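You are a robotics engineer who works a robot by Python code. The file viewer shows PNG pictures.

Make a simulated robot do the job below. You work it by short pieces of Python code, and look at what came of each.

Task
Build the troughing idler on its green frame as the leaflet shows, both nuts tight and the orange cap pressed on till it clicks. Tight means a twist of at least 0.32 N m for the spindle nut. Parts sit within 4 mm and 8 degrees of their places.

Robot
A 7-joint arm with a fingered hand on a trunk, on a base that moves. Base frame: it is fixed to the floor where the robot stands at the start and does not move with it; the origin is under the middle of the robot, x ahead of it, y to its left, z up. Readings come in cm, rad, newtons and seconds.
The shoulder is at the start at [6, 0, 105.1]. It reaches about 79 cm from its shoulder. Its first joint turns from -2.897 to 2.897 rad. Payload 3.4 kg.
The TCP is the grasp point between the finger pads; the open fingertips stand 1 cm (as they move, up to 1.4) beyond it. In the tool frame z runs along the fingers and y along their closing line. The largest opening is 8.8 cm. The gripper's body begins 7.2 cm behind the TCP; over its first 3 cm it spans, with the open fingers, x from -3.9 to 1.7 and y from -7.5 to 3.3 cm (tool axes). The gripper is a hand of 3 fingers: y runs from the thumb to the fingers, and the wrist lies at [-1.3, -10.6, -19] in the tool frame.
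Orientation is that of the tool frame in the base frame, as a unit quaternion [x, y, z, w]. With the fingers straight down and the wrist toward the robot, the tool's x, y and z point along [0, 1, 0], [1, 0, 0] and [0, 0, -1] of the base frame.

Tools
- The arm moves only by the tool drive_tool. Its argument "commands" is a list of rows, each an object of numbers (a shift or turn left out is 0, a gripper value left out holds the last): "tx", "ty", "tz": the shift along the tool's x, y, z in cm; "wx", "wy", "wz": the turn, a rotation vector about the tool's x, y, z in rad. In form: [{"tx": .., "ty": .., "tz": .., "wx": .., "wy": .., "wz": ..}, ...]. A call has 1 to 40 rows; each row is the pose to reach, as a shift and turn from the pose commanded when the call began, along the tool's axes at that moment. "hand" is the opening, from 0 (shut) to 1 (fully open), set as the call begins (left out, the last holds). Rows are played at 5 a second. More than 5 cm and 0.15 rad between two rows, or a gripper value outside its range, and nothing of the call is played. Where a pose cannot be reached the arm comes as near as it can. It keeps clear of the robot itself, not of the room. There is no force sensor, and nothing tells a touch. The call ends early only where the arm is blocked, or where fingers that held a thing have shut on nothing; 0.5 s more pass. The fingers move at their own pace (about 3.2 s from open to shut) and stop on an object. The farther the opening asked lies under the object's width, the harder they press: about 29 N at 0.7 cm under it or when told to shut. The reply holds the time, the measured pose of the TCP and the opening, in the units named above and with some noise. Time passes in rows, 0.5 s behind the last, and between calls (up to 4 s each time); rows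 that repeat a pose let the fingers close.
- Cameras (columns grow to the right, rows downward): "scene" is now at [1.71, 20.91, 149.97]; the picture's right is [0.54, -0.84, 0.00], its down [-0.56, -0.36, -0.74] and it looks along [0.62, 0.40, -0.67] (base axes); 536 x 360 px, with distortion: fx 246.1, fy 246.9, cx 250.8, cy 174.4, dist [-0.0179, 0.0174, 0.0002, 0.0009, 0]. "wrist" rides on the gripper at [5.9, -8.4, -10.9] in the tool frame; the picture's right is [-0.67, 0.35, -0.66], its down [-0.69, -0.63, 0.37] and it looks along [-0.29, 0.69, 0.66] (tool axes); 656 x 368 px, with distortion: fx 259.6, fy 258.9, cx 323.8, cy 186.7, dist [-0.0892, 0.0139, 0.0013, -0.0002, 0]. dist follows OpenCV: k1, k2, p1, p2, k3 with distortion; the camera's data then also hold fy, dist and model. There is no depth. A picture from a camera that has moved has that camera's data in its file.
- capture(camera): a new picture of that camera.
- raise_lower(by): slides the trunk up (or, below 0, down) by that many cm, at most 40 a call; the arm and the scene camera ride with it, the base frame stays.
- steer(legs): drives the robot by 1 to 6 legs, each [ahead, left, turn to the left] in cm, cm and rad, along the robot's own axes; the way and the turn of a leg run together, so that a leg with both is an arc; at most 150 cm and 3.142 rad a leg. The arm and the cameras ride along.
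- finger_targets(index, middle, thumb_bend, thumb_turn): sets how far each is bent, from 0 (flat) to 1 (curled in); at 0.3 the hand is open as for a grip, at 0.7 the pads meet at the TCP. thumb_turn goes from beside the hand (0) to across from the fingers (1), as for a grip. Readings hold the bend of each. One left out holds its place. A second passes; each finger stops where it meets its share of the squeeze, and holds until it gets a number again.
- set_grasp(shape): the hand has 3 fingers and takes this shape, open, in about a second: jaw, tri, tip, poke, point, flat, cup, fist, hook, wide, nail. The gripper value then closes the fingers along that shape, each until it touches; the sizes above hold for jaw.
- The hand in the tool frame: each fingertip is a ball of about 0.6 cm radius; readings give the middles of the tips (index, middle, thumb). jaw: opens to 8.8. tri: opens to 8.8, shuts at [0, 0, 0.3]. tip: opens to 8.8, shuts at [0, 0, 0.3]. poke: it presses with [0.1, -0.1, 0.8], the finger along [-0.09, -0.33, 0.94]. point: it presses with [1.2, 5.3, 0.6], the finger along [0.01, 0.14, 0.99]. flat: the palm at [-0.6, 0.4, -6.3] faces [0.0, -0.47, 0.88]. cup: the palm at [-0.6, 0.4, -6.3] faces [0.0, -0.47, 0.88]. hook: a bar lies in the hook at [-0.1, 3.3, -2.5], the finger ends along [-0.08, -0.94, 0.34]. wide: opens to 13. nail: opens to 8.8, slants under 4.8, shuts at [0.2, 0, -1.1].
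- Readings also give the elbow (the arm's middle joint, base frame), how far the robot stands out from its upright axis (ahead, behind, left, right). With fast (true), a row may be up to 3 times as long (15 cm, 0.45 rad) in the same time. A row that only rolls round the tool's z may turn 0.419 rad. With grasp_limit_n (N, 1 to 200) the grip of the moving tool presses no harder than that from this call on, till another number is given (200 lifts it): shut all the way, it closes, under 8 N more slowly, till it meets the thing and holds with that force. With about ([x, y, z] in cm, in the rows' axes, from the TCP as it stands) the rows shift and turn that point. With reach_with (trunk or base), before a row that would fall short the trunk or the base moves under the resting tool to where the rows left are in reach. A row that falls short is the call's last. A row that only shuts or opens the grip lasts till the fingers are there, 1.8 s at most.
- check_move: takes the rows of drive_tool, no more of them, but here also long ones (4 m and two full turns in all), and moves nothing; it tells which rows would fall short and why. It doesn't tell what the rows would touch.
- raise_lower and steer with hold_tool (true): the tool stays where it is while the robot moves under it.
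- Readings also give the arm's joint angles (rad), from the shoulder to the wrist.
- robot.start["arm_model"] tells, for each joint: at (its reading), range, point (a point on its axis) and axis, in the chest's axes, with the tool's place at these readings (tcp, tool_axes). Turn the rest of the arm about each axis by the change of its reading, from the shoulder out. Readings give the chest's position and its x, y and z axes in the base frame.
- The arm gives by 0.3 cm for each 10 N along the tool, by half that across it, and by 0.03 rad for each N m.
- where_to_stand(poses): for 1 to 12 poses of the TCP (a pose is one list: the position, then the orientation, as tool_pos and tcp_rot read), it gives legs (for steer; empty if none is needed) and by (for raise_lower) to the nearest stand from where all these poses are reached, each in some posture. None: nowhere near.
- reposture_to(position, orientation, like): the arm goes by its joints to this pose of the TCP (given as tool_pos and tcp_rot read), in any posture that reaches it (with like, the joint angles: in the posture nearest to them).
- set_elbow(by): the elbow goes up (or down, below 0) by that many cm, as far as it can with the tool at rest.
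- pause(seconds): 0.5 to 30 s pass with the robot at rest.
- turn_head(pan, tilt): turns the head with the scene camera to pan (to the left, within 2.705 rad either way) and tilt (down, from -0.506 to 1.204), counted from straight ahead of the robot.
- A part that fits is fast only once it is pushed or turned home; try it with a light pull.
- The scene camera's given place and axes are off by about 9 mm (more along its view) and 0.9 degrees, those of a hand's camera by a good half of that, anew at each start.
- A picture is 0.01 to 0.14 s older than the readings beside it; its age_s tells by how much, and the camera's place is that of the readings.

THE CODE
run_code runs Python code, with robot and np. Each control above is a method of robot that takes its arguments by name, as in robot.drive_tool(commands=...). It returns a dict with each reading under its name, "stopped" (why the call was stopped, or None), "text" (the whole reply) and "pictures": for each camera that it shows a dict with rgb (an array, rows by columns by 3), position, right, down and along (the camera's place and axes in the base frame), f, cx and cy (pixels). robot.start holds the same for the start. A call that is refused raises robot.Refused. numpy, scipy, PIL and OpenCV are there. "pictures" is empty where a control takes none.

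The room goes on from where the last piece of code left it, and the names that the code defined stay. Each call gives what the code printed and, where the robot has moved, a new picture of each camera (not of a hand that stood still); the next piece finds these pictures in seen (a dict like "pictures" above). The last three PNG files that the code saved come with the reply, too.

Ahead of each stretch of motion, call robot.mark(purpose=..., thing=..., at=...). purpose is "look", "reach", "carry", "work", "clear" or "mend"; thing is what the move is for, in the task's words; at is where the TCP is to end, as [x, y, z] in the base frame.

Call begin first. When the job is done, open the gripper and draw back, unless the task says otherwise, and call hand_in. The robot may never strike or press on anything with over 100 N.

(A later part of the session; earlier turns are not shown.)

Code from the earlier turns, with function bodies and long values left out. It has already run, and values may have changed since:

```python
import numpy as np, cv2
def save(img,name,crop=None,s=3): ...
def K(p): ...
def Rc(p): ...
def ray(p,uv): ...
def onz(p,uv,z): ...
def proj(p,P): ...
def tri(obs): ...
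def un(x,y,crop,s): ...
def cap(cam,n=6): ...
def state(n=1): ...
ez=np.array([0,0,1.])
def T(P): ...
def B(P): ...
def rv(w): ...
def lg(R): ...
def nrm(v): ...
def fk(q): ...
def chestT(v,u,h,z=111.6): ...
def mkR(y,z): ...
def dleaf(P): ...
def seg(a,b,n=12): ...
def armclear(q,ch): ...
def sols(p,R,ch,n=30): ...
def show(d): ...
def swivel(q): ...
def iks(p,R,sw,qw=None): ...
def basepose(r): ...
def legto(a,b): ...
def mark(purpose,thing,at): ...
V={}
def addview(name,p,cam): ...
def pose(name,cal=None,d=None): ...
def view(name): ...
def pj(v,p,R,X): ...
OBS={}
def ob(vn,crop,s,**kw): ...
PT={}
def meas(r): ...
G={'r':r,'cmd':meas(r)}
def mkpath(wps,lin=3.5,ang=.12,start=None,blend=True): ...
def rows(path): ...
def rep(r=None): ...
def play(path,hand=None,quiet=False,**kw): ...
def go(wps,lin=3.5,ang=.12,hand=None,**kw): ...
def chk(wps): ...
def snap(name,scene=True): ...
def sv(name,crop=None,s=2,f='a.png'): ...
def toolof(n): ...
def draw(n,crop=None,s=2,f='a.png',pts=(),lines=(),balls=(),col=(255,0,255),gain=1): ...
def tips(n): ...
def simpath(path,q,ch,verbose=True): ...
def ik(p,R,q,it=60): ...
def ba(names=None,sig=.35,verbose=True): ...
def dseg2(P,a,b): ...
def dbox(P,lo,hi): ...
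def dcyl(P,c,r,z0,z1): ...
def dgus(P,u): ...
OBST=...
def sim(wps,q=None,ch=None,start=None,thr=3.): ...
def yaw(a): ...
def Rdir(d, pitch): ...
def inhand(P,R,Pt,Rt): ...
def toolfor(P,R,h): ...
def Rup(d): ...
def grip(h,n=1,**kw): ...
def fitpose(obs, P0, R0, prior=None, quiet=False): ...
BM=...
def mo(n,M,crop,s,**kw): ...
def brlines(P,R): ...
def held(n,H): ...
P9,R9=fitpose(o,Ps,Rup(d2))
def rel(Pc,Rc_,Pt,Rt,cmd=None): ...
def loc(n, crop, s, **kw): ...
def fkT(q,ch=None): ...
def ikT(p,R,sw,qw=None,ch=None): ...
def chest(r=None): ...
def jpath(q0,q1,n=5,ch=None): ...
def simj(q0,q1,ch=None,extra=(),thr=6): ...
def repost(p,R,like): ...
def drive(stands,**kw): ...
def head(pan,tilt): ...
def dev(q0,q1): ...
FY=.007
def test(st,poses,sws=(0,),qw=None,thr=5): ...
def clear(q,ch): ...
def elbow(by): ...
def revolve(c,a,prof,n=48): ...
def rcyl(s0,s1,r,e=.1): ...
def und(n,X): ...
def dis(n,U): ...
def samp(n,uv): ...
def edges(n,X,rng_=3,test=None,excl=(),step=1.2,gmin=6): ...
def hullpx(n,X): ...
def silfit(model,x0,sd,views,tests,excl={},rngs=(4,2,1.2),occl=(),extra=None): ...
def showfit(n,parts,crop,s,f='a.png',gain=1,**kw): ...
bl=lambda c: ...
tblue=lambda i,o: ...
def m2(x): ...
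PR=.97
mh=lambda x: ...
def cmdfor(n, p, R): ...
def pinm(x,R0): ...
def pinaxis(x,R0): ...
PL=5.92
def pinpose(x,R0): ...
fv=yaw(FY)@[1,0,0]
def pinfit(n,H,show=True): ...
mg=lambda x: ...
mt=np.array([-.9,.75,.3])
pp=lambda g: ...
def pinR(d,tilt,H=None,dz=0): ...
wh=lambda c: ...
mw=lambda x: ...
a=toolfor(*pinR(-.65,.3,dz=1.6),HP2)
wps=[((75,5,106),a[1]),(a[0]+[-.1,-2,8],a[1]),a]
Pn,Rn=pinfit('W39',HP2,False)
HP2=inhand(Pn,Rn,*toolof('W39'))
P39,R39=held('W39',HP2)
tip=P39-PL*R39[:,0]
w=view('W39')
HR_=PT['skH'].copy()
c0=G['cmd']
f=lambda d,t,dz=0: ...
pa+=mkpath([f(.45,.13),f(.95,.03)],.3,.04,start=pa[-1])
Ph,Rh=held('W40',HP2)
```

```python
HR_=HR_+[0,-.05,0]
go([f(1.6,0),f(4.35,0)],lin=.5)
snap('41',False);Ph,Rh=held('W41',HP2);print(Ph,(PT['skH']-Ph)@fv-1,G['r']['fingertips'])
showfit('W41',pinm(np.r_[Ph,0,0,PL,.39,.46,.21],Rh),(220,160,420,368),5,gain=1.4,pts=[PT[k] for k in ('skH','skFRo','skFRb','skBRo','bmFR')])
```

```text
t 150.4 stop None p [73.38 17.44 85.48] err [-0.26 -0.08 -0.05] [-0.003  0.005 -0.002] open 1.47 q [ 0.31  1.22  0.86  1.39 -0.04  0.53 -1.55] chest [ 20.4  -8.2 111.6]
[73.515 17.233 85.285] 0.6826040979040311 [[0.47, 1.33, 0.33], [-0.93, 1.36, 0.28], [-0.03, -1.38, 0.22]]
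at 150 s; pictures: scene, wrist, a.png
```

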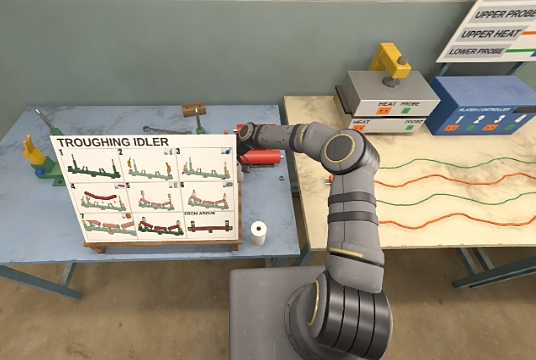

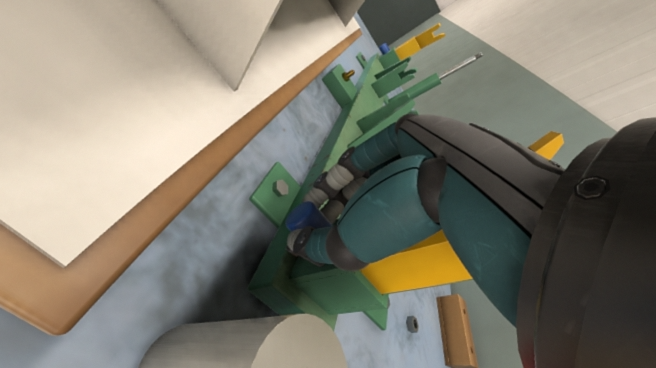

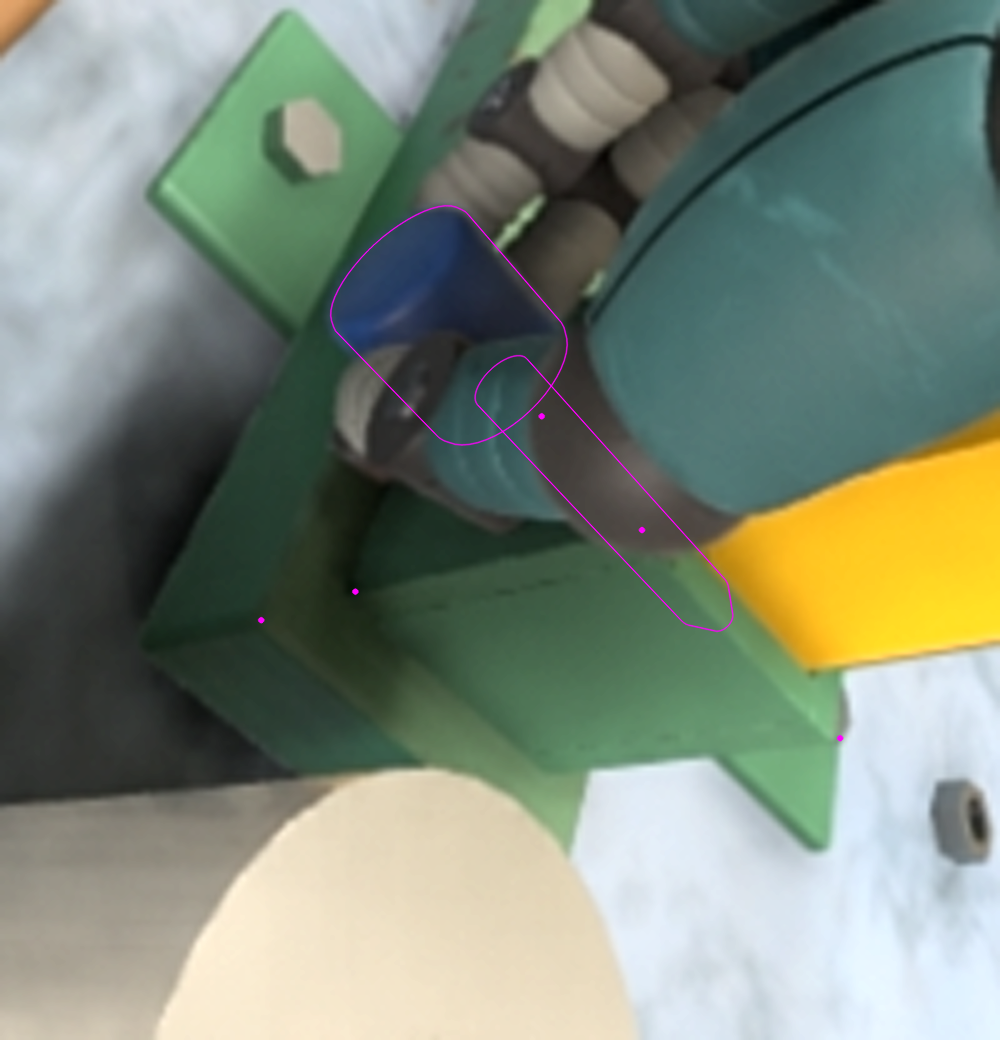

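```python
Rq=f(0,0)[1];off=np.array([.15,.08,0])
pp=lambda g:(PT['skH']+off+[0,0,-.08]-(2+.58+g)*fv-Rq@mt,Rq)
play([G['cmd']]*2+mkpath([f(1.3,0)],1),hand=.34)
pa=mkpath([pp(1.15)],.25)+[pp(1.15)]+mkpath([pp(-.35)],.35,start=pp(1.15))
play(pa,hand=.03,grasp_limit_n=8);print(G['r']['fingertips'])
mark('clear','second blue pin',(70.3,17,88.5))
go([(pp(1.2)[0],Rq),((70.2,17.5,88.3),Rq)],lin=1.2,hand=.4)
snap('42',False);draw('W42',(270,220,430,368),7,gain=1.5)
```

```text
t 153.0 stop None p [70.28 17.54 85.69] err [-0.31  0.04  0.16] [-0.004  0.003 -0.   ] open 2.86 q [ 0.36  1.16  0.87  1.56 -0.04  0.44 -1.54] chest [ 20.4  -8.2 111.6]
t 155.9 stop None p [71.86 16.71 85.48] err [-0.33  0.16  0.12] [-0.003  0.007  0.   ] open 0.48 q [ 0.36  1.19  0.87  1.49 -0.04  0.49 -1.56] chest [ 20.4  -8.2 111.6]
[[0.47, 0.76, 0.25], [-0.94, 0.65, 0.21], [0.01, -0.85, 0.2]]
t 157.4 stop None p [70.1  17.36 88.48] err [-0.1  -0.14  0.18] [-0.003  0.005 -0.002] open 3.56 q [ 0.39  1.08  0.9   1.61 -0.02  0.46 -1.5 ] chest [ 20.4  -8.2 111.6]
at 157 s; pictures: scene, wrist, a.png
```

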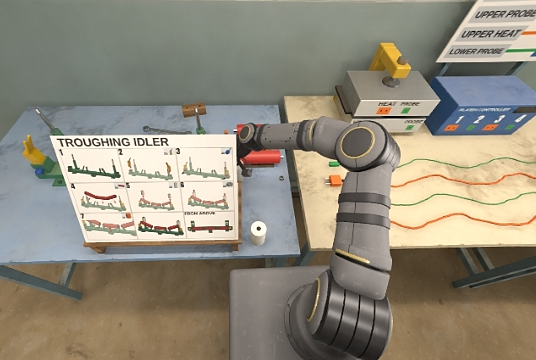

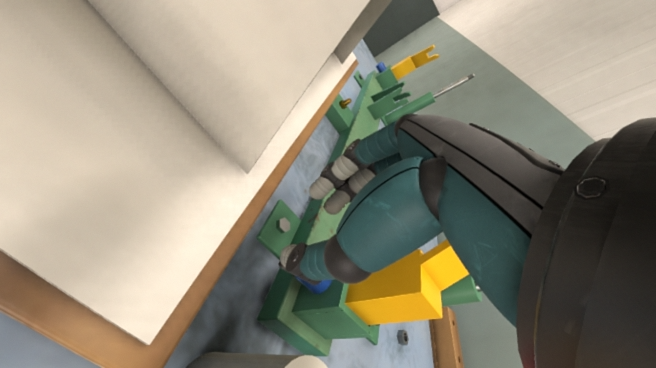

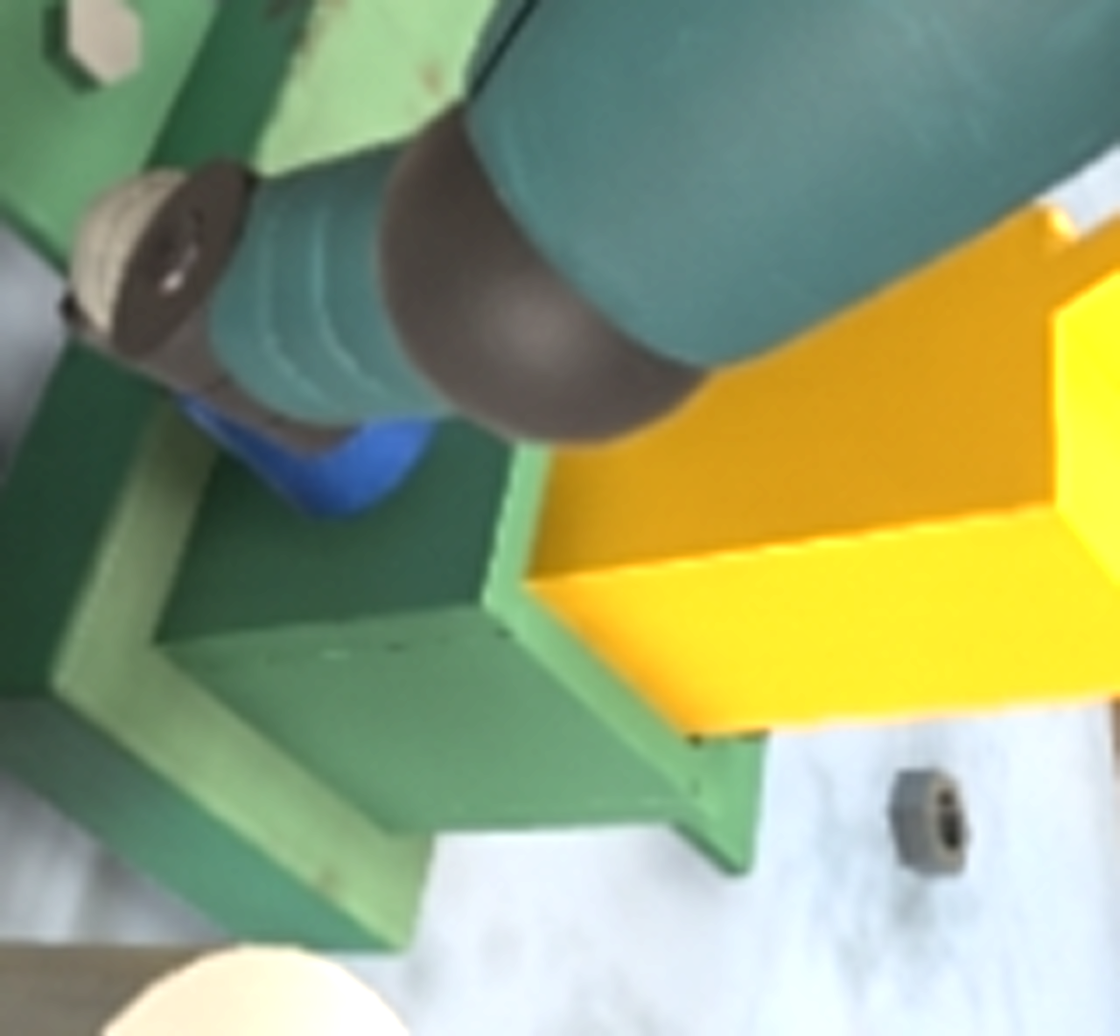

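```python
loc('W42',(270,220),7,skFRo=(481,604),skFRb=(151,646),bmFR=(50,688),ftBR=(748,866),n2=(950,820),boltF=(104,30))
mg=lambda x:[revolve(PT['skH']-(1+x[0])*fv+[0,x[1],x[2]],fv,rcyl(-1,1,PR))]
x=silfit(mg,[.0,0,-.1],[1,.03,.03],['W42'],[tblue],{'W42':[[un(*q,(270,220),7) for q in [(60,300),(170,390),(310,458),(370,425),(450,418),(450,100)]]]})
showfit('W42',mg(x),(280,240,360,320),8,gain=1.5)
red=lambda c:(c[...,0]-c[...,1])/(c.sum(-1)+30)
tred=lambda i,o:(red(i)>.17)&(red(o)<.15)
HANDPOLY=[(656,118),(600,135),(565,170),(500,133),(455,118),(405,112),(350,140),(312,178),(305,200),(330,225),(275,250),(275,275),(310,292),(355,288),(440,235),(470,290),(518,330),(520,368),(656,368)]
def rm(x): return [revolve(x[:3],yaw(x[3])@[0,1,0],rcyl(-x[4],x[4],x[5],.3))]
RED=[]
for v_ in (80.85,87.9,95):
    x=silfit(rm,[v_,1.4,84,0,7.5,2.5],[1,1,1,.1,1,1],['W2','W38','W16','W22','W25','W34','W36'],[tred],{n:[HANDPOLY] for n in V},rngs=(5,3,1.5));RED.append(x)
showfit('W38',[rm(x)[0] for x in RED],(110,90,290,250),7,'b.png');showfit('W34',[rm(x)[0] for x in RED],(380,0,600,130),6,'c.png',gain=1.5)
```

```text
loc [ 0.006 -0.028  0.073 -0.002 -0.001  0.002] [ 0.3  0.   0.6 -0.7 -0.5 -0.1 -0.1  0.3 -0.2  0.2 -0.2  0.3]
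x [ 0.042 -0.014 -0.108] 
 sd [0.025 0.018 0.025] n [('W42', 0, 40)] med 0.15
x [80.792  1.498 83.77   0.012  7.901  2.472] 
 sd [0.006 0.007 0.01  0.002 0.008 0.013] n [('W2', 0, 126), ('W38', 0, 217), ('W16', 0, 113), ('W22', 0, 11), ('W25', 0, 49), ('W34', 0, 37), ('W36', 0, 31)] med 0.26
x [87.9    1.498 83.366  0.023  7.834  2.58 ] 
 sd [0.008 0.009 0.007 0.001 0.01  0.007] n [('W2', 0, 59), ('W38', 0, 139), ('W16', 0, 120), ('W22', 0, 64), ('W25', 0, 62), ('W34', 0, 63), ('W36', 0, 68)] med 0.48
x [95.023  1.636 83.257  0.015  7.954  2.425] 
 sd [0.008 0.01  0.008 0.002 0.011 0.011] n [('W2', 0, 99), ('W38', 0, 130), ('W16', 0, 135), ('W22', 0, 65), ('W25', 0, 54), ('W34', 0, 67), ('W36', 0, 48)] med 0.41
at 157 s; pictures: a.png, b.png, c.png
```

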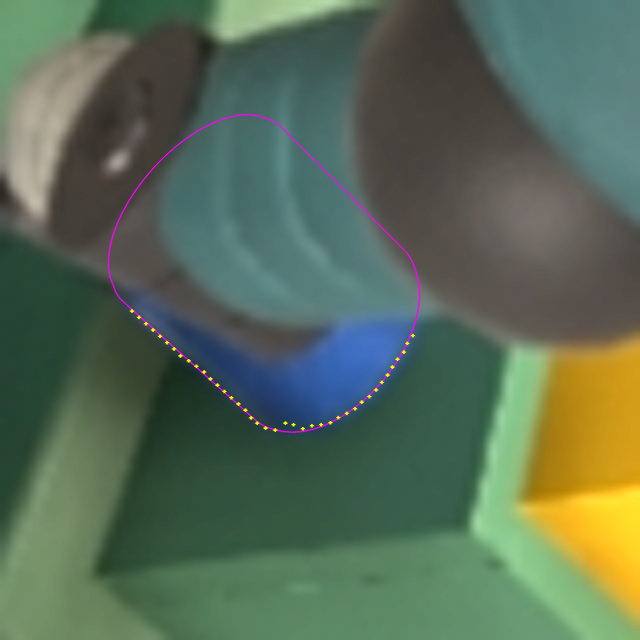

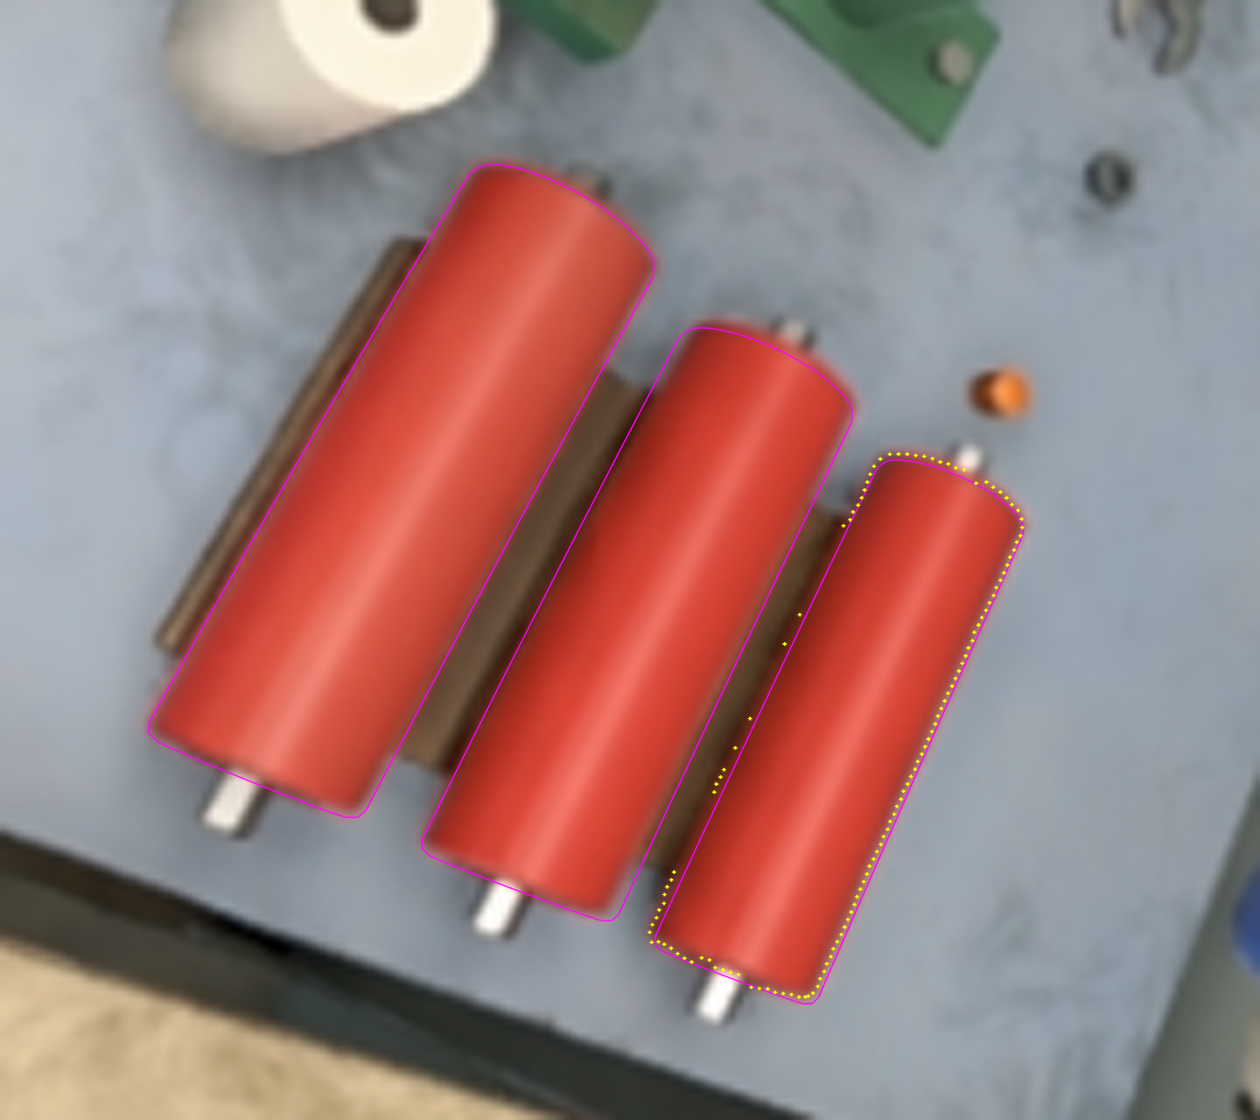

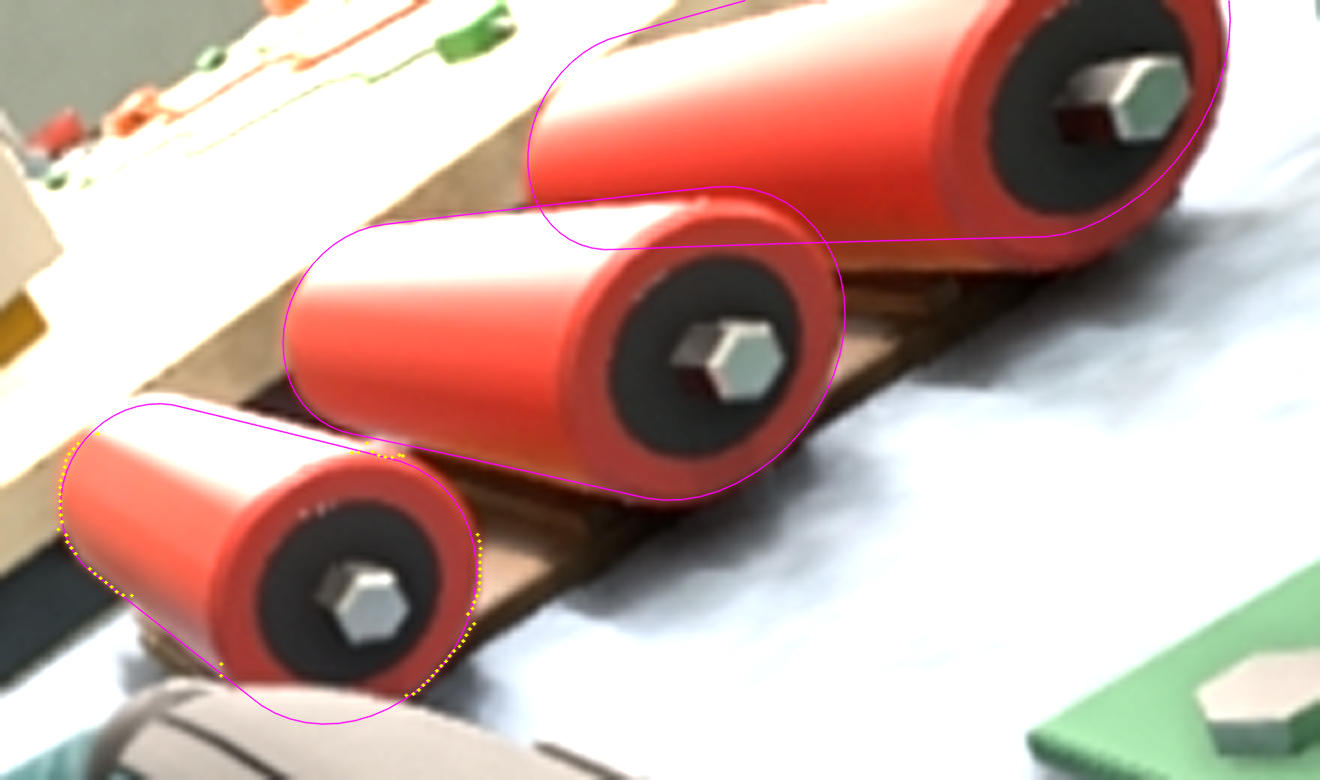

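```python
ob('W34',(380,0),6,r1L=(1150,100),r2L=(747,365),r3L=(373,609),ftBR=(1030,738))
ob('W22',(370,0),7,r2L=(715,506),r3L=(340,733),ftBR=(888,884),boltB=(1068,858))
for k in('r1e','r2e','r3e'): OBS.pop(k)
ob('W38',(110,90),7,boltB=(956,62),ftBR=(936,147),w2=(389,8),n2=(1110,180),crF=(163,640),capT=(1010,394))
ob('W16',(190,0),6,crF=(55,155),p1=(1290,143),p2=(1219,266),capT=(826,173));ob('W6',(470,0),7,capT=(875,835));ob('W3',(0,160),6,crF=(1152,1022))
ob('W10',(0,120),6,plRa=(1104,920),plRb=(1216,789),plLa=(386,573),nip=(362,820),boltLB=(558,198),ftLB=(643,207))
ba(verbose=['W34','W38','W10'])
RED=[]
for v_ in (80.85,87.9,95):
    x=silfit(rm,[v_,1.7,83.15,0.02,8,2.5],[1,1,.05,.1,1,.05],['W2','W38','W16','W22','W34'],[tred],{n:[HANDPOLY] for n in V},rngs=(3,2,1.5));RED.append(x)
showfit('W38',[rm(x)[0] for x in RED],(110,90,290,250),6,'b.png')
FC=np.array([77.07,47.22,0]);RF=yaw(FY)
def onplane(n,uv,P,N): o,d=ray(view(n),uv);return o+d*((np.array(P)-o)@N)/(d@N)
F=lambda X:np.round(RF.T@(X-FC),2)
for nme,q,dv in [('Rv base R',(855,803),-1.5),('Rv tip',(645,557),-1.5),('Rv tipL',(628,547),-1.5),('Rv tip back',(793,436),1.5),('Rs base',(1104,920),-1.5),('Rs tip',(733,568),-1.5),('Rs tipback',(884,445),1.5),('Rs slot f',(884,627),-.5),('Rs slot b',(936,579),.5),('Lv base',(386,573),-1.5),('Lv base b',(498,489),1.5),('Lv tip',(160,343),-1.5),('Lv tipb',(302,262),1.5),('Lv slot f',(282,396),-.5),('Lv slot b',(331,364),.5),('Ls tip',(80,303),-1.5),('Ls tipb',(219,220),1.5),('Ls base',(257,506),-1.5)]:
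    print(nme,F(onplane('W10',un(*q,(0,120),6),FC+dv*fv,fv)))
# bracket slot from W9
Nn=R9@nrm([5.74,-2.81,0])
for q in [(729,400),(797,352),(659,289),(584,222),(730,244),(704,158)]: print(np.round(R9.T@(onplane('W9',un(*q,(80,40),4.2),P9+R9@np.array(BM['ro_m']),Nn)-P9),2))
for q in [(707,367),(728,329),(768,328),(786,360),(765,398),(725,402)]: print(np.round(onplane('W34',un(*q,(380,0),6),PT['r2L'],np.array([0,1,0]))-PT['r2L'],2))
```

```text
scene [-0.525  0.139  0.378 -0.001  0.021 -0.014] wrist [ 0.416  0.611  0.118 -0.011 -0.001  0.004] sd [0.027 0.03  0.046 0.001 0.001 0.001]
{'S0': 0.32, 'S17': 0.4, 'S2': 0.29, 'S21': 0.39, 'W0': 0.25, 'W10': 0.22, 'W16': 0.14, 'W18': 0.17, 'W2': 0.27, 'W20': 0.25, 'W22': 0.14, 'W27': 0.27, 'W3': 0.23, 'W34': 0.15, 'W38': 0.25, 'W39': 0.36, 'W4': 0.14, 'W6': 0.19, 'W9': 0.23, 'tips': 0.63}
bad []
p1 [108.96  31.4   86.54]; p2 [110.33  26.04  86.52]; w2 [73.89  9.38 88.05]; boltF [72.65 22.22 81.11]; boltB [89.42 22.37 81.03]; n2 [96.63 23.37 81.02]; skFL [75.74 18.82 87.14]; skFR [75.73 15.74 87.25]; ftFL [71.31 24.65 80.49]; ftBR [90.63 19.96 80.49]; nip [71.12 46.79 84.04]; plRa [75.68 32.03 83.1 ]; plRb [78.59 31.94 83.14]; plLa [75.55 55.02 83.23]; boltLB [89.18 72.33 80.94]; ftLB [90.22 69.33 80.56]; skH [75.19 17.25 85.33]; skFLo [75.26 19.31 87.14]; skFRo [75.32 15.29 87.15]; skFRb [75.23 15.25 83.14]; bmFR [74.31 14.27 83.  ]; r2L [87.98 10.79 83.25]; r3L [95.11 11.48 83.47]; crF [78.59 -4.32 81.24]; capT [96.53 14.32 81.38]; 
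x [81.059  1.585 83.331  0.019  7.935  2.508] 
 sd [0.006 0.008 0.009 0.001 0.009 0.008] n [('W2', 0, 129), ('W38', 0, 217), ('W16', 0, 112), ('W22', 0, 26), ('W34', 0, 63)] med 0.33
x [87.89   1.581 83.426  0.037  7.859  2.589] 
 sd [0.008 0.009 0.01  0.002 0.01  0.013] n [('W2', 0, 59), ('W38', 0, 147), ('W16', 0, 119), ('W22', 0, 55), ('W34', 0, 52)] med 0.38
x [95.076  1.687 83.251  0.018  7.952  2.447] 
 sd [0.007 0.009 0.008 0.002 0.01  0.014] n [('W2', 0, 99), ('W38', 0, 134), ('W16', 0, 132), ('W22', 0, 65), ('W34', 0, 67)] med 0.25
Rv base R [-1.5  -8.79 83.14]
Rv tip [-1.5  -8.84 90.01]
Rv tipL [-1.5  -8.48 90.11]
Rv tip back [ 1.5  -8.71 89.96]
Rs base [ -1.5  -15.17  83.06]
Rs tip [ -1.5  -11.89  90.91]
Rs tipback [  1.5  -11.56  90.63]
Rs slot f [ -0.5  -12.52  88.71]
Rs slot b [  0.5  -12.75  88.9 ]
Lv base [-1.5   7.71 83.25]
Lv base b [ 1.5   8.27 82.98]
Lv tip [-1.5   7.7  90.19]
Lv tipb [ 1.5   8.26 89.94]
Lv slot f [-0.5   8.14 87.77]
Lv slot b [ 0.5   7.66 88.  ]
Ls tip [-1.5  10.89 90.46]
Ls tipb [ 1.5  11.33 90.44]
Ls base [-1.5  13.53 83.46]
[ 2.07 12.93 -0.67]
[ 2.03 12.84  0.57]
[ 2.62 14.05 -0.64]
[ 3.   14.82 -0.96]
[ 2.61 14.02  0.56]
[ 2.98 14.77  0.9 ]
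[0.57 0.   0.35]
[0.05 0.   0.71]
[-0.51  0.    0.34]
[-0.58  0.   -0.3 ]
[-0.06  0.   -0.67]
[ 0.53  0.   -0.34]
at 157 s; pictures: b.png
```

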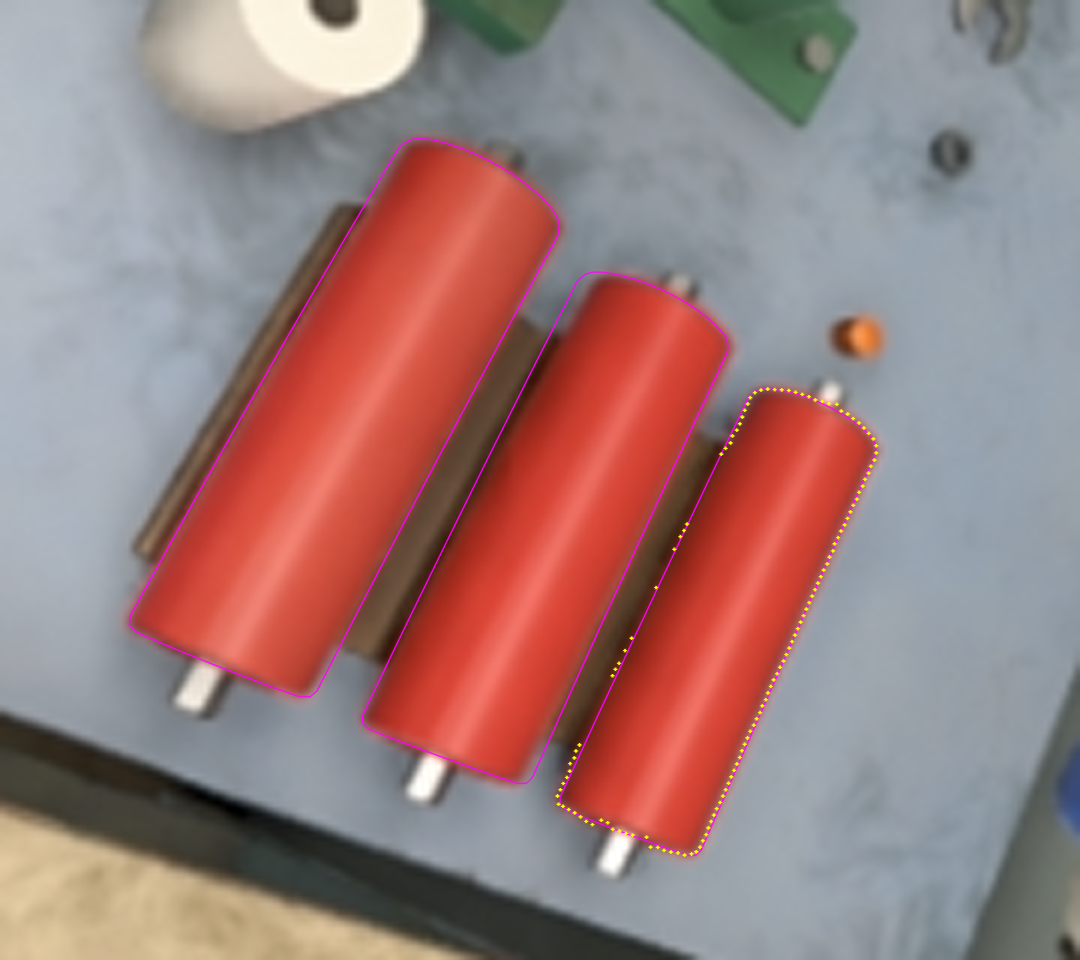

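```python
RH,RSH=7.92,9.45
RC=[np.array([81.0,1.58,83.27]),np.array([88.0,1.62,83.27]),np.array([95.05,1.69,83.27])];RY=.018
def Rroll(beta): return rv([0,-beta,0])@mkR([1,0,0],[0,0,-1])
BETA=np.radians(15)
Rr=yaw(RY)@Rroll(BETA);print(Rr)
def pickR(i): return RC[i]-.25*Rr[:,2]+.1*Rr[:,0]+.1*Rr[:,1],Rr
HRD=inhand(RC[0],yaw(RY),*pickR(0))
WA=np.radians(25)
def slot(k,lift=0,roll=np.radians(57)):  # k=-1 right wing, 0 centre, 1 left wing
    Rw=RF@rv([k*WA,0,0]);c=FC+RF@np.array([0,19.76*k,92.83 if k else 88.55])
    return c+lift*Rw[:,2],Rw@rv([0,roll,0])
def dcap(P,c,a,hl,r):
    d=P-c;s=d@a;return np.hypot(np.maximum(0,np.abs(s)-hl),np.maximum(0,np.linalg.norm(d-s[:,None]*a,axis=1)-r))
OBST.pop('reds')
for i in (1,2): OBST['red%d'%i]=lambda P,c=RC[i]:dcap(P,c,np.array([0,1.,0]),8,2.5)
OBST['forks']=lambda P:np.minimum(dbox(P,(75.5,32,83),(78.7,39.2,90.8)),dbox(P,(75.4,55.2,83),(78.6,62.5,90.8)))
p0,R0=G['cmd'];hv=(pickR(0)[0]+[-.6,0,5],Rr)
wps=[((71,15.5,97),R0),((76,5,98),mkR([.7,.7,0],[.15,.1,-1])),hv];q=sim(wps+[pickR(0)],thr=4)
test((20.4,-8.2,.023),[('r3',*pickR(2))],(0,))
for st_,k in [((28.5,36,0),-1),((28.5,46,0),0),((35,67,0),0),((28,62,0),1)]: test(st_,[('slot%d'%k,*toolfor(*slot(k),HRD))],(0,.3),[0,.8,0],thr=7)
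```

```text
[[-0.018  0.966  0.259]
 [ 1.     0.017  0.005]
 [ 0.     0.259 -0.966]]
0 [71.  15.5 97. ] [ 0.49  0.9   0.99  1.6   0.03  0.63 -1.45] sw 0.72 dq 0.03  {'riser': (2.2, 'ttip'), 'gusR': (3.7, 'knuck'), 'board': (3.3, 'cam'), 'brR': (4.0, 'pip')}
1 [76  5 98] [ 0.66  0.67  0.88  1.83  0.26  0.22 -1.08] sw 0.50 dq 0.04  {'board': (3.4, 'cam')}
2 [80.4  1.7 88.5] [ 0.26  0.83  0.52  1.83  0.68 -0.52 -0.85] sw 0.38 dq 0.06  {}
3 [81.   1.7 83.5] [ 0.25  1.    0.51  1.74  0.56 -0.58 -0.8 ] sw 0.45 dq 0.04  {'red1': (1.8, 'ftip'), 'table': (2.0, 'ttip'), 'riser': (3.4, 'cam'), 'w2': (3.1, 'cam')}
stand (20.4, -8.2, 0.023)
   r3 D 55.6 sw 0.0 [-0.13  1.38  0.    0.77 -0.87  0.14  0.95]  {'table': (2.0, 'ttip'), 'red1': (0.7, 'thumb'), 'red2': (-0.7, 'ftip')}
stand (28.5, 36, 0)
   slot-1 D 47.7 sw 0.0 [ 0.01  0.76 -0.    1.43 -0.5   1.09  0.27]  {'board': (3.7, 'fore'), 'spR': (3.4, 'pip'), 'forks': (4.3, 'ttip')}
   slot-1 D 47.7 sw 0.3 [ 0.3   0.81  0.42  1.43 -0.8   1.2   0.43]  {'board': (3.2, 'fore'), 'spR': (3.4, 'pip'), 'forks': (4.3, 'ttip')}
stand (28.5, 46, 0)
   slot0 D 47.6 sw 0.0 [-0.    0.82 -0.    1.44 -0.    0.97 -0.  ]  {'board': (2.2, 'fore'), 'gusL': (6.8, 'fore'), 'table': (6.4, 'ftip'), 'beam': (3.4, 'ftip')}
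   slot0 D 47.6 sw 0.3 [ 0.28  0.86  0.4   1.44 -0.36  1.    0.21]  {'board': (1.8, 'fore'), 'gusL': (5.8, 'fore'), 'table': (6.4, 'ftip'), 'beam': (3.4, 'ftip')}
stand (35, 67, 0)
   slot0 D 46.1 sw 0.0 [ 0.47  0.77  0.    1.53 -0.05  0.92 -0.44]  {'board': (4.0, 'fore'), 'table': (6.4, 'ftip'), 'beam': (3.4, 'ftip')}
   slot0 D 46.1 sw 0.3 [ 0.78  0.82  0.42  1.53 -0.42  0.97 -0.22]  {'board': (2.6, 'fore'), 'table': (6.4, 'ftip'), 'beam': (3.4, 'ftip')}
stand (28, 62, 0)
   slot1 D 48.3 sw 0.0 [ 0.1   0.8  -0.    1.4   0.47  1.13 -0.37]  {'board': (5.8, 'fore'), 'spL': (3.2, 'pip'), 'forks': (4.4, 'ttip')}
   slot1 D 48.3 sw 0.3 [ 0.38  0.85  0.41  1.4   0.14  1.08 -0.18]  {'board': (3.7, 'fore'), 'spL': (3.2, 'pip'), 'forks': (4.4, 'ttip')}
at 157 s; pictures: none, as the robot has not moved
```

```python
mark('reach','first red roller',pickR(0)[0])
go(wps,lin=3,hand=.69)
snap('43',False)
def rollfit(n,c,a,sd=(.5,.5,.1,.02,.005),rngs=(5,3,1.5),show=True,f='a.png'):
    a=nrm(a);e1=nrm(np.cross(ez,a));e2=np.cross(a,e1)
    ax=lambda x:nrm(a+x[3]*e1+x[4]*e2)
    m=lambda x:[revolve(x[:3],ax(x),rcyl(-RH,RH,2.5,.3))]
    x=silfit(m,np.r_[c,0,0],sd,[n],[tred],{n:[HANDPOLY]},rngs=rngs)
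    if show: showfit(n,m(x),(0,0,560,368),2.6,f,pts=[x[:3]+s*RSH*ax(x) for s in(-1,1)])
    return x[:3],ax(x)
c,a_=rollfit('W43',RC[0],yaw(RY)@[0,1,0])
```

```text
t 161.3 stop None p [80.32  1.6  88.8 ] err [-0.11 -0.08  0.26] [0.    0.003 0.   ] open 5.8 q [ 0.23  0.81  0.49  1.84  0.68 -0.5  -0.82] chest [ 20.4  -8.2 111.6]
x [80.996  1.687 83.374 -0.006 -0.   ] 
 sd [0.021 0.003 0.016 0.004 0.003] n [('W43', 0, 159)] med 0.16
at 161 s; pictures: scene, wrist, a.png
```

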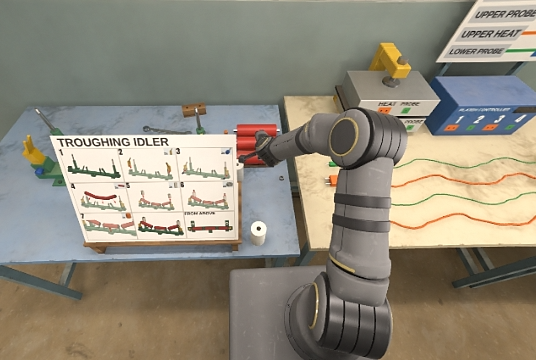

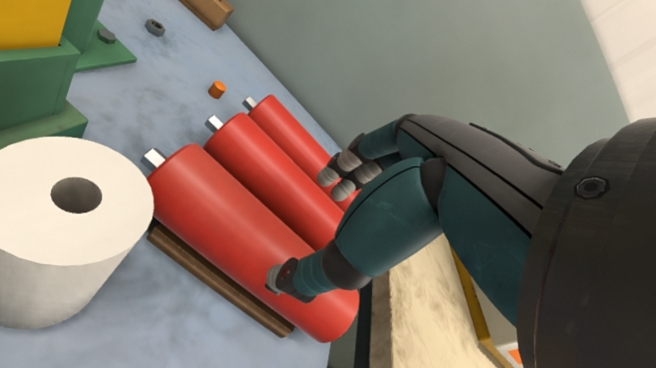

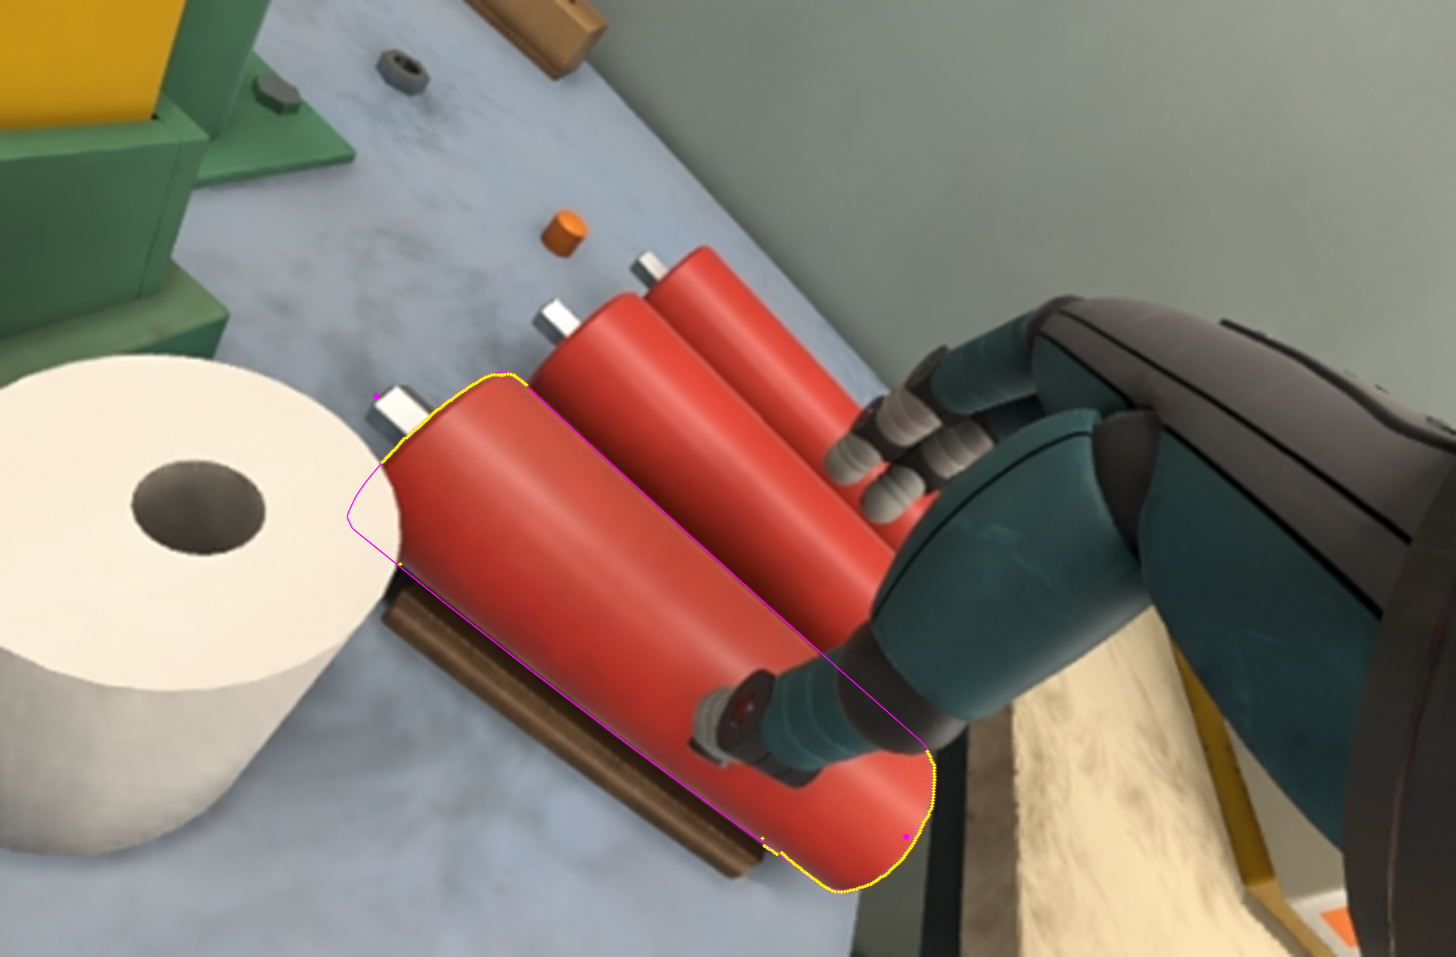

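```python
RC[0]=c;tg=cmdfor('W43',*pickR(0));print(tg[0])
go([(tg[0]+[-.1,0,3.4],tg[1]),tg],lin=1.3,hand=.73)
play([tg]*4,hand=0,grasp_limit_n=18);print(G['r']['fingertips'])
mark('carry','first red roller',slot(-1)[0])
go([(tg[0]+[0,0,6.5],tg[1])],lin=1.6)
snap('44',False);Ph,Rh=held('W44',HRD);c,a_=rollfit('W44',Ph,Rh[:,1],(.3,.3,.3,.05,.05));p,R=toolof('W44');print(R.T@(c-p),R.T@a_,G['r']['fingertips'])
```

```text
[81.079  1.821 83.492]
t 162.8 stop None p [81.12  1.63 83.72] err [ 0.04 -0.19  0.23] [-0.001  0.002  0.001] open 6.19 q [ 0.24  0.99  0.5   1.75  0.56 -0.57 -0.79] chest [ 20.4  -8.2 111.6]
t 164.6 stop None p [81.1   1.61 83.7 ] err [ 0.02 -0.21  0.21] [-0.001  0.002  0.001] open 4.15 q [ 0.24  0.99  0.5   1.75  0.56 -0.57 -0.79] chest [ 20.4  -8.2 111.6]
[[0.54, 2.78, 0.34], [-1.04, 2.95, 0.32], [-0.02, -2.77, 0.24]]
t 166.3 stop None p [81.13  1.68 90.18] err [ 0.05 -0.14  0.19] [0.    0.004 0.001] open 4.05 q [ 0.21  0.77  0.47  1.82  0.74 -0.46 -0.87] chest [ 20.4  -8.3 111.7]
x [81.163  1.657 89.746 -0.018 -0.008] 
 sd [0.01  0.004 0.005 0.002 0.001] n [('W44', 0, 382)] med 0.31
[ 0.009 -0.049  0.427] [1.    0.015 0.012] [[0.45, 2.85, 0.42], [-0.88, 2.78, 0.25], [0.06, -2.89, 0.19]]
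at 166 s; pictures: scene, wrist, a.png
```

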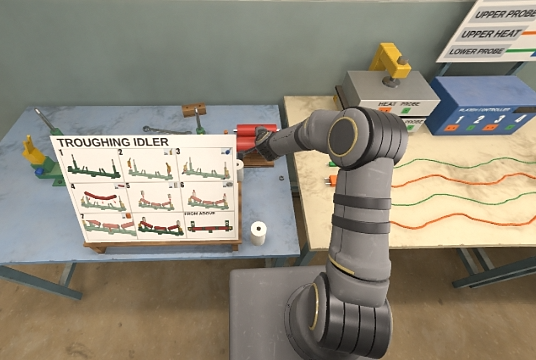

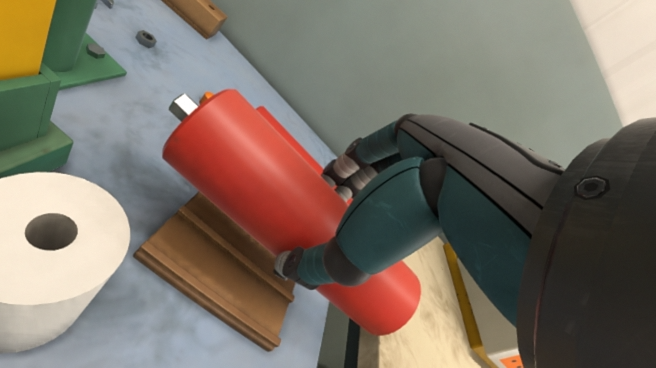

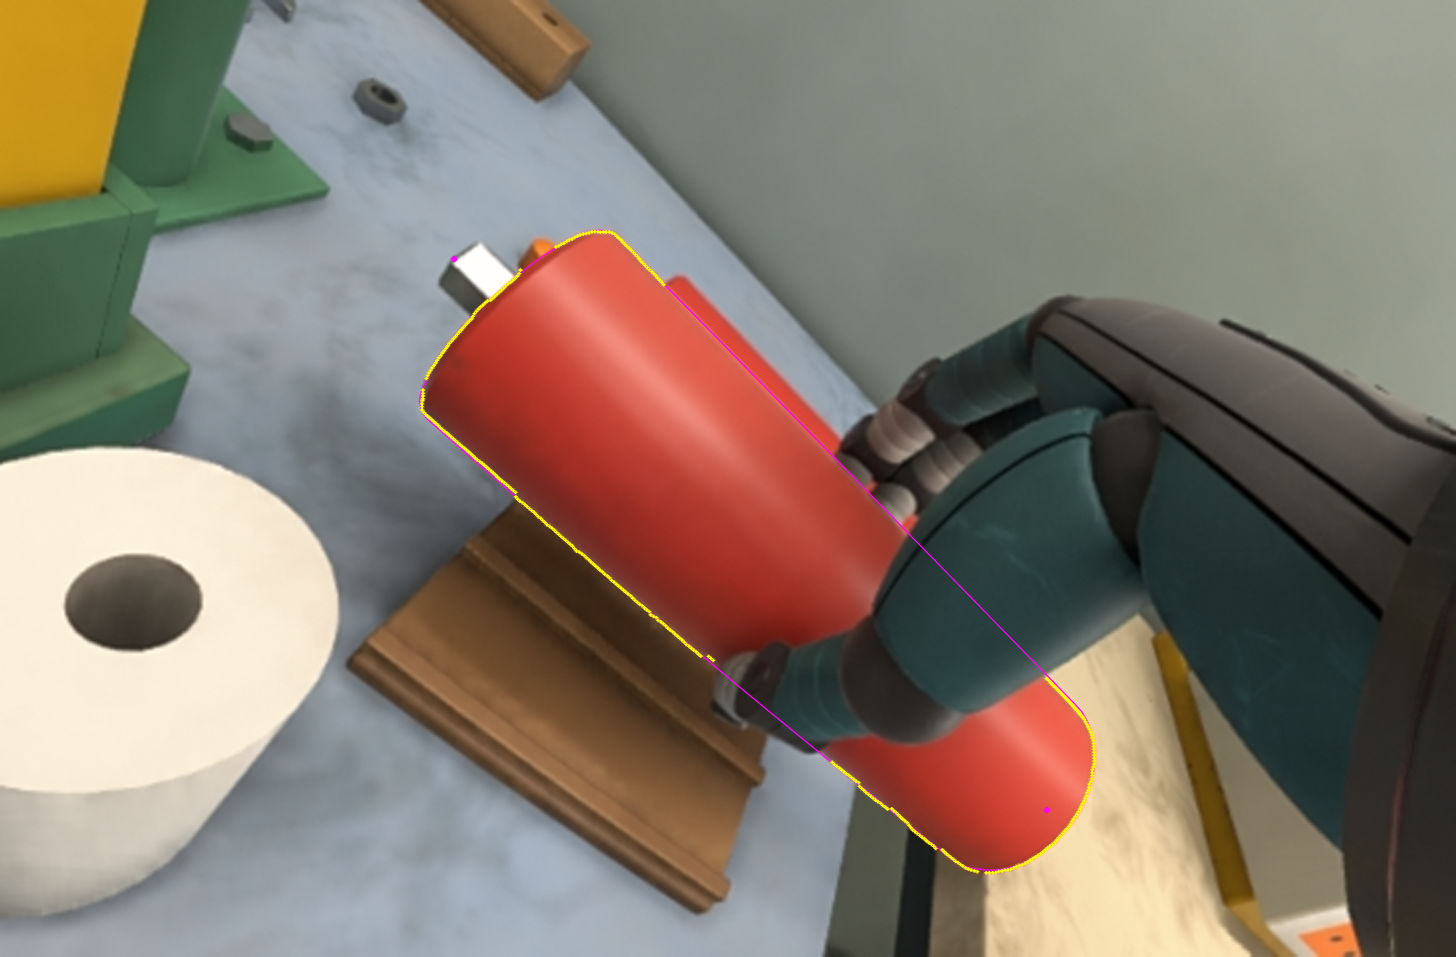

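```python
e1=nrm(np.cross(ez,a_));e2=np.cross(a_,e1)
x=silfit(lambda x:[revolve(x[:3],a_+x[3]*e1+x[4]*e2,rcyl(-x[5],x[5],2.5,x[6]))],np.r_[c,0,0,7.92,.25],[.3,.3,.3,.05,.05,.2,.2],['W44'],[tred],{'W44':[HANDPOLY]},rngs=(2,1.5,1.2));print(R.T@(x[:3]-p))
def rollfit(n,c,a,sd=(.5,.5,.1,.02,.005),rngs=(5,3,1.5),show=True,f='a.png',**kw):
    a=nrm(a);e1=nrm(np.cross(ez,a));e2=np.cross(a,e1)
    ax=lambda x:nrm(a+x[3]*e1+x[4]*e2)
    m=lambda x:[revolve(x[:3],ax(x),rcyl(-RH,RH,2.5,RE))]
    x=silfit(m,np.r_[c,0,0],sd,[n],[tred],{n:[HANDPOLY]},rngs=rngs)
    if show: showfit(n,m(x),(0,0,560,368),2.6,f,pts=[x[:3]+s*RSH*ax(x) for s in(-1,1)],**kw)
    return x[:3],ax(x)
RH,RE=x[5],x[6]
def align(R,col,a): return rv(np.cross(R[:,col],a))@R
def rollheld(n,H,**kw):
    Ph,Rh=held(n,H);c,a=rollfit(n,Ph,Rh[:,1],(.3,.3,.3,.05,.05),**kw);Rn=align(Rh,1,a);H=inhand(c,Rn,*toolof(n));print('in hand',H[0],H[1][:,1]);return H
Hr=rollheld('W44',HRD,show=False)
def rollpts(H): return [H[0]+H[1]@np.array([2.5*np.cos(t),s,2.5*np.sin(t)]) for s in(-8,-4,0,4,8) for t in np.arange(0,6.28,.785)]+[H[0]+H[1][:,1]*s for s in(-9.5,9.5)]
p0,R0=G['cmd'];tr=(np.array([74.5,-4,110.5]),Rroll(-.45));wps=[(p0+[-1,-2,7],Rroll(.1)),tr];q=sim(wps,thr=6)
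for t in (.3,.5,.7,.85,1): simj(q,q,chestT(20.4+8*t,-8.2+44*t,0),rollpts(Hr),thr=8)
ch=chestT(28.4,36,0);sim([toolfor(*slot(-1,7),Hr),toolfor(*slot(-1,3),Hr),toolfor(*slot(-1),Hr)],q=q,ch=ch,start=fkT(q,ch),thr=6)
```

```text
x [81.229  1.68  89.678 -0.012 -0.006  7.883  0.173] 
 sd [0.027 0.014 0.023 0.002 0.002 0.021 0.027] n [('W44', 0, 377)] med 0.31
[ 0.031 -0.002  0.509]
x [81.222  1.676 89.691 -0.028 -0.012] 
 sd [0.008 0.003 0.005 0.002 0.001] n [('W44', 0, 386)] med 0.19
in hand [ 0.027 -0.005  0.495] [1.    0.024 0.018]
0 [80.1 -0.2 97. ] [ 0.16  0.55  0.36  1.76  1.92 -0.28 -1.93] sw 0.19 dq 0.36  {'board': (5.9, 'wrist'), 'red1': (6.0, 'ftip')}
1 [ 74.5  -4.  110.5] [ 0.48  0.63  0.86  1.2   2.61 -1.32 -2.81] sw 0.51 dq 0.18  {'board': (5.6, 'cam')}
[[77.0, 8.1, 110.5], [77.0, 8.1, 110.5], [77.0, 8.1, 110.5], [77.0, 8.1, 110.5], [77.0, 8.1, 110.5], [77.0, 8.1, 110.5], [77.0, 8.1, 110.5]] {}
[[78.6, 16.9, 110.5], [78.6, 16.9, 110.5], [78.6, 16.9, 110.5], [78.6, 16.9, 110.5], [78.6, 16.9, 110.5], [78.6, 16.9, 110.5], [78.6, 16.9, 110.5]] {'spR': (7.2, 'held', np.float64(1.0))}
[[80.2, 25.7, 110.5], [80.2, 25.7, 110.5], [80.2, 25.7, 110.5], [80.2, 25.7, 110.5], [80.2, 25.7, 110.5], [80.2, 25.7, 110.5], [80.2, 25.7, 110.5]] {'spR': (6.5, 'held', np.float64(1.0))}
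[[81.4, 32.3, 110.5], [81.4, 32.3, 110.5], [81.4, 32.3, 110.5], [81.4, 32.3, 110.5], [81.4, 32.3, 110.5], [81.4, 32.3, 110.5], [81.4, 32.3, 110.5]] {'spR': (6.4, 'held', np.float64(1.0))}
[[82.6, 38.9, 110.5], [82.6, 38.9, 110.5], [82.6, 38.9, 110.5], [82.6, 38.9, 110.5], [82.6, 38.9, 110.5], [82.6, 38.9, 110.5], [82.6, 38.9, 110.5]] {}
0 [77.5 30.5 99.5] [ 0.39  0.74  0.63  1.38  2.32 -1.39 -2.73] sw 0.42 dq 0.03  {}
1 [77.5 28.9 95.9] [ 0.4   0.8   0.6   1.41  2.29 -1.31 -2.71] sw 0.42 dq 0.03  {'board': (4.6, 'fore'), 'forks': (4.5, 'ftip'), 'spR': (4.7, 'pip')}
2 [77.5 27.6 93.2] [ 0.42  0.85  0.58  1.42  2.26 -1.25 -2.7 ] sw 0.42 dq 0.03  {'board': (3.0, 'fore'), 'spR': (3.3, 'pip'), 'forks': (4.3, 'ftip')}
at 166 s; pictures: none, as the robot has not moved
```

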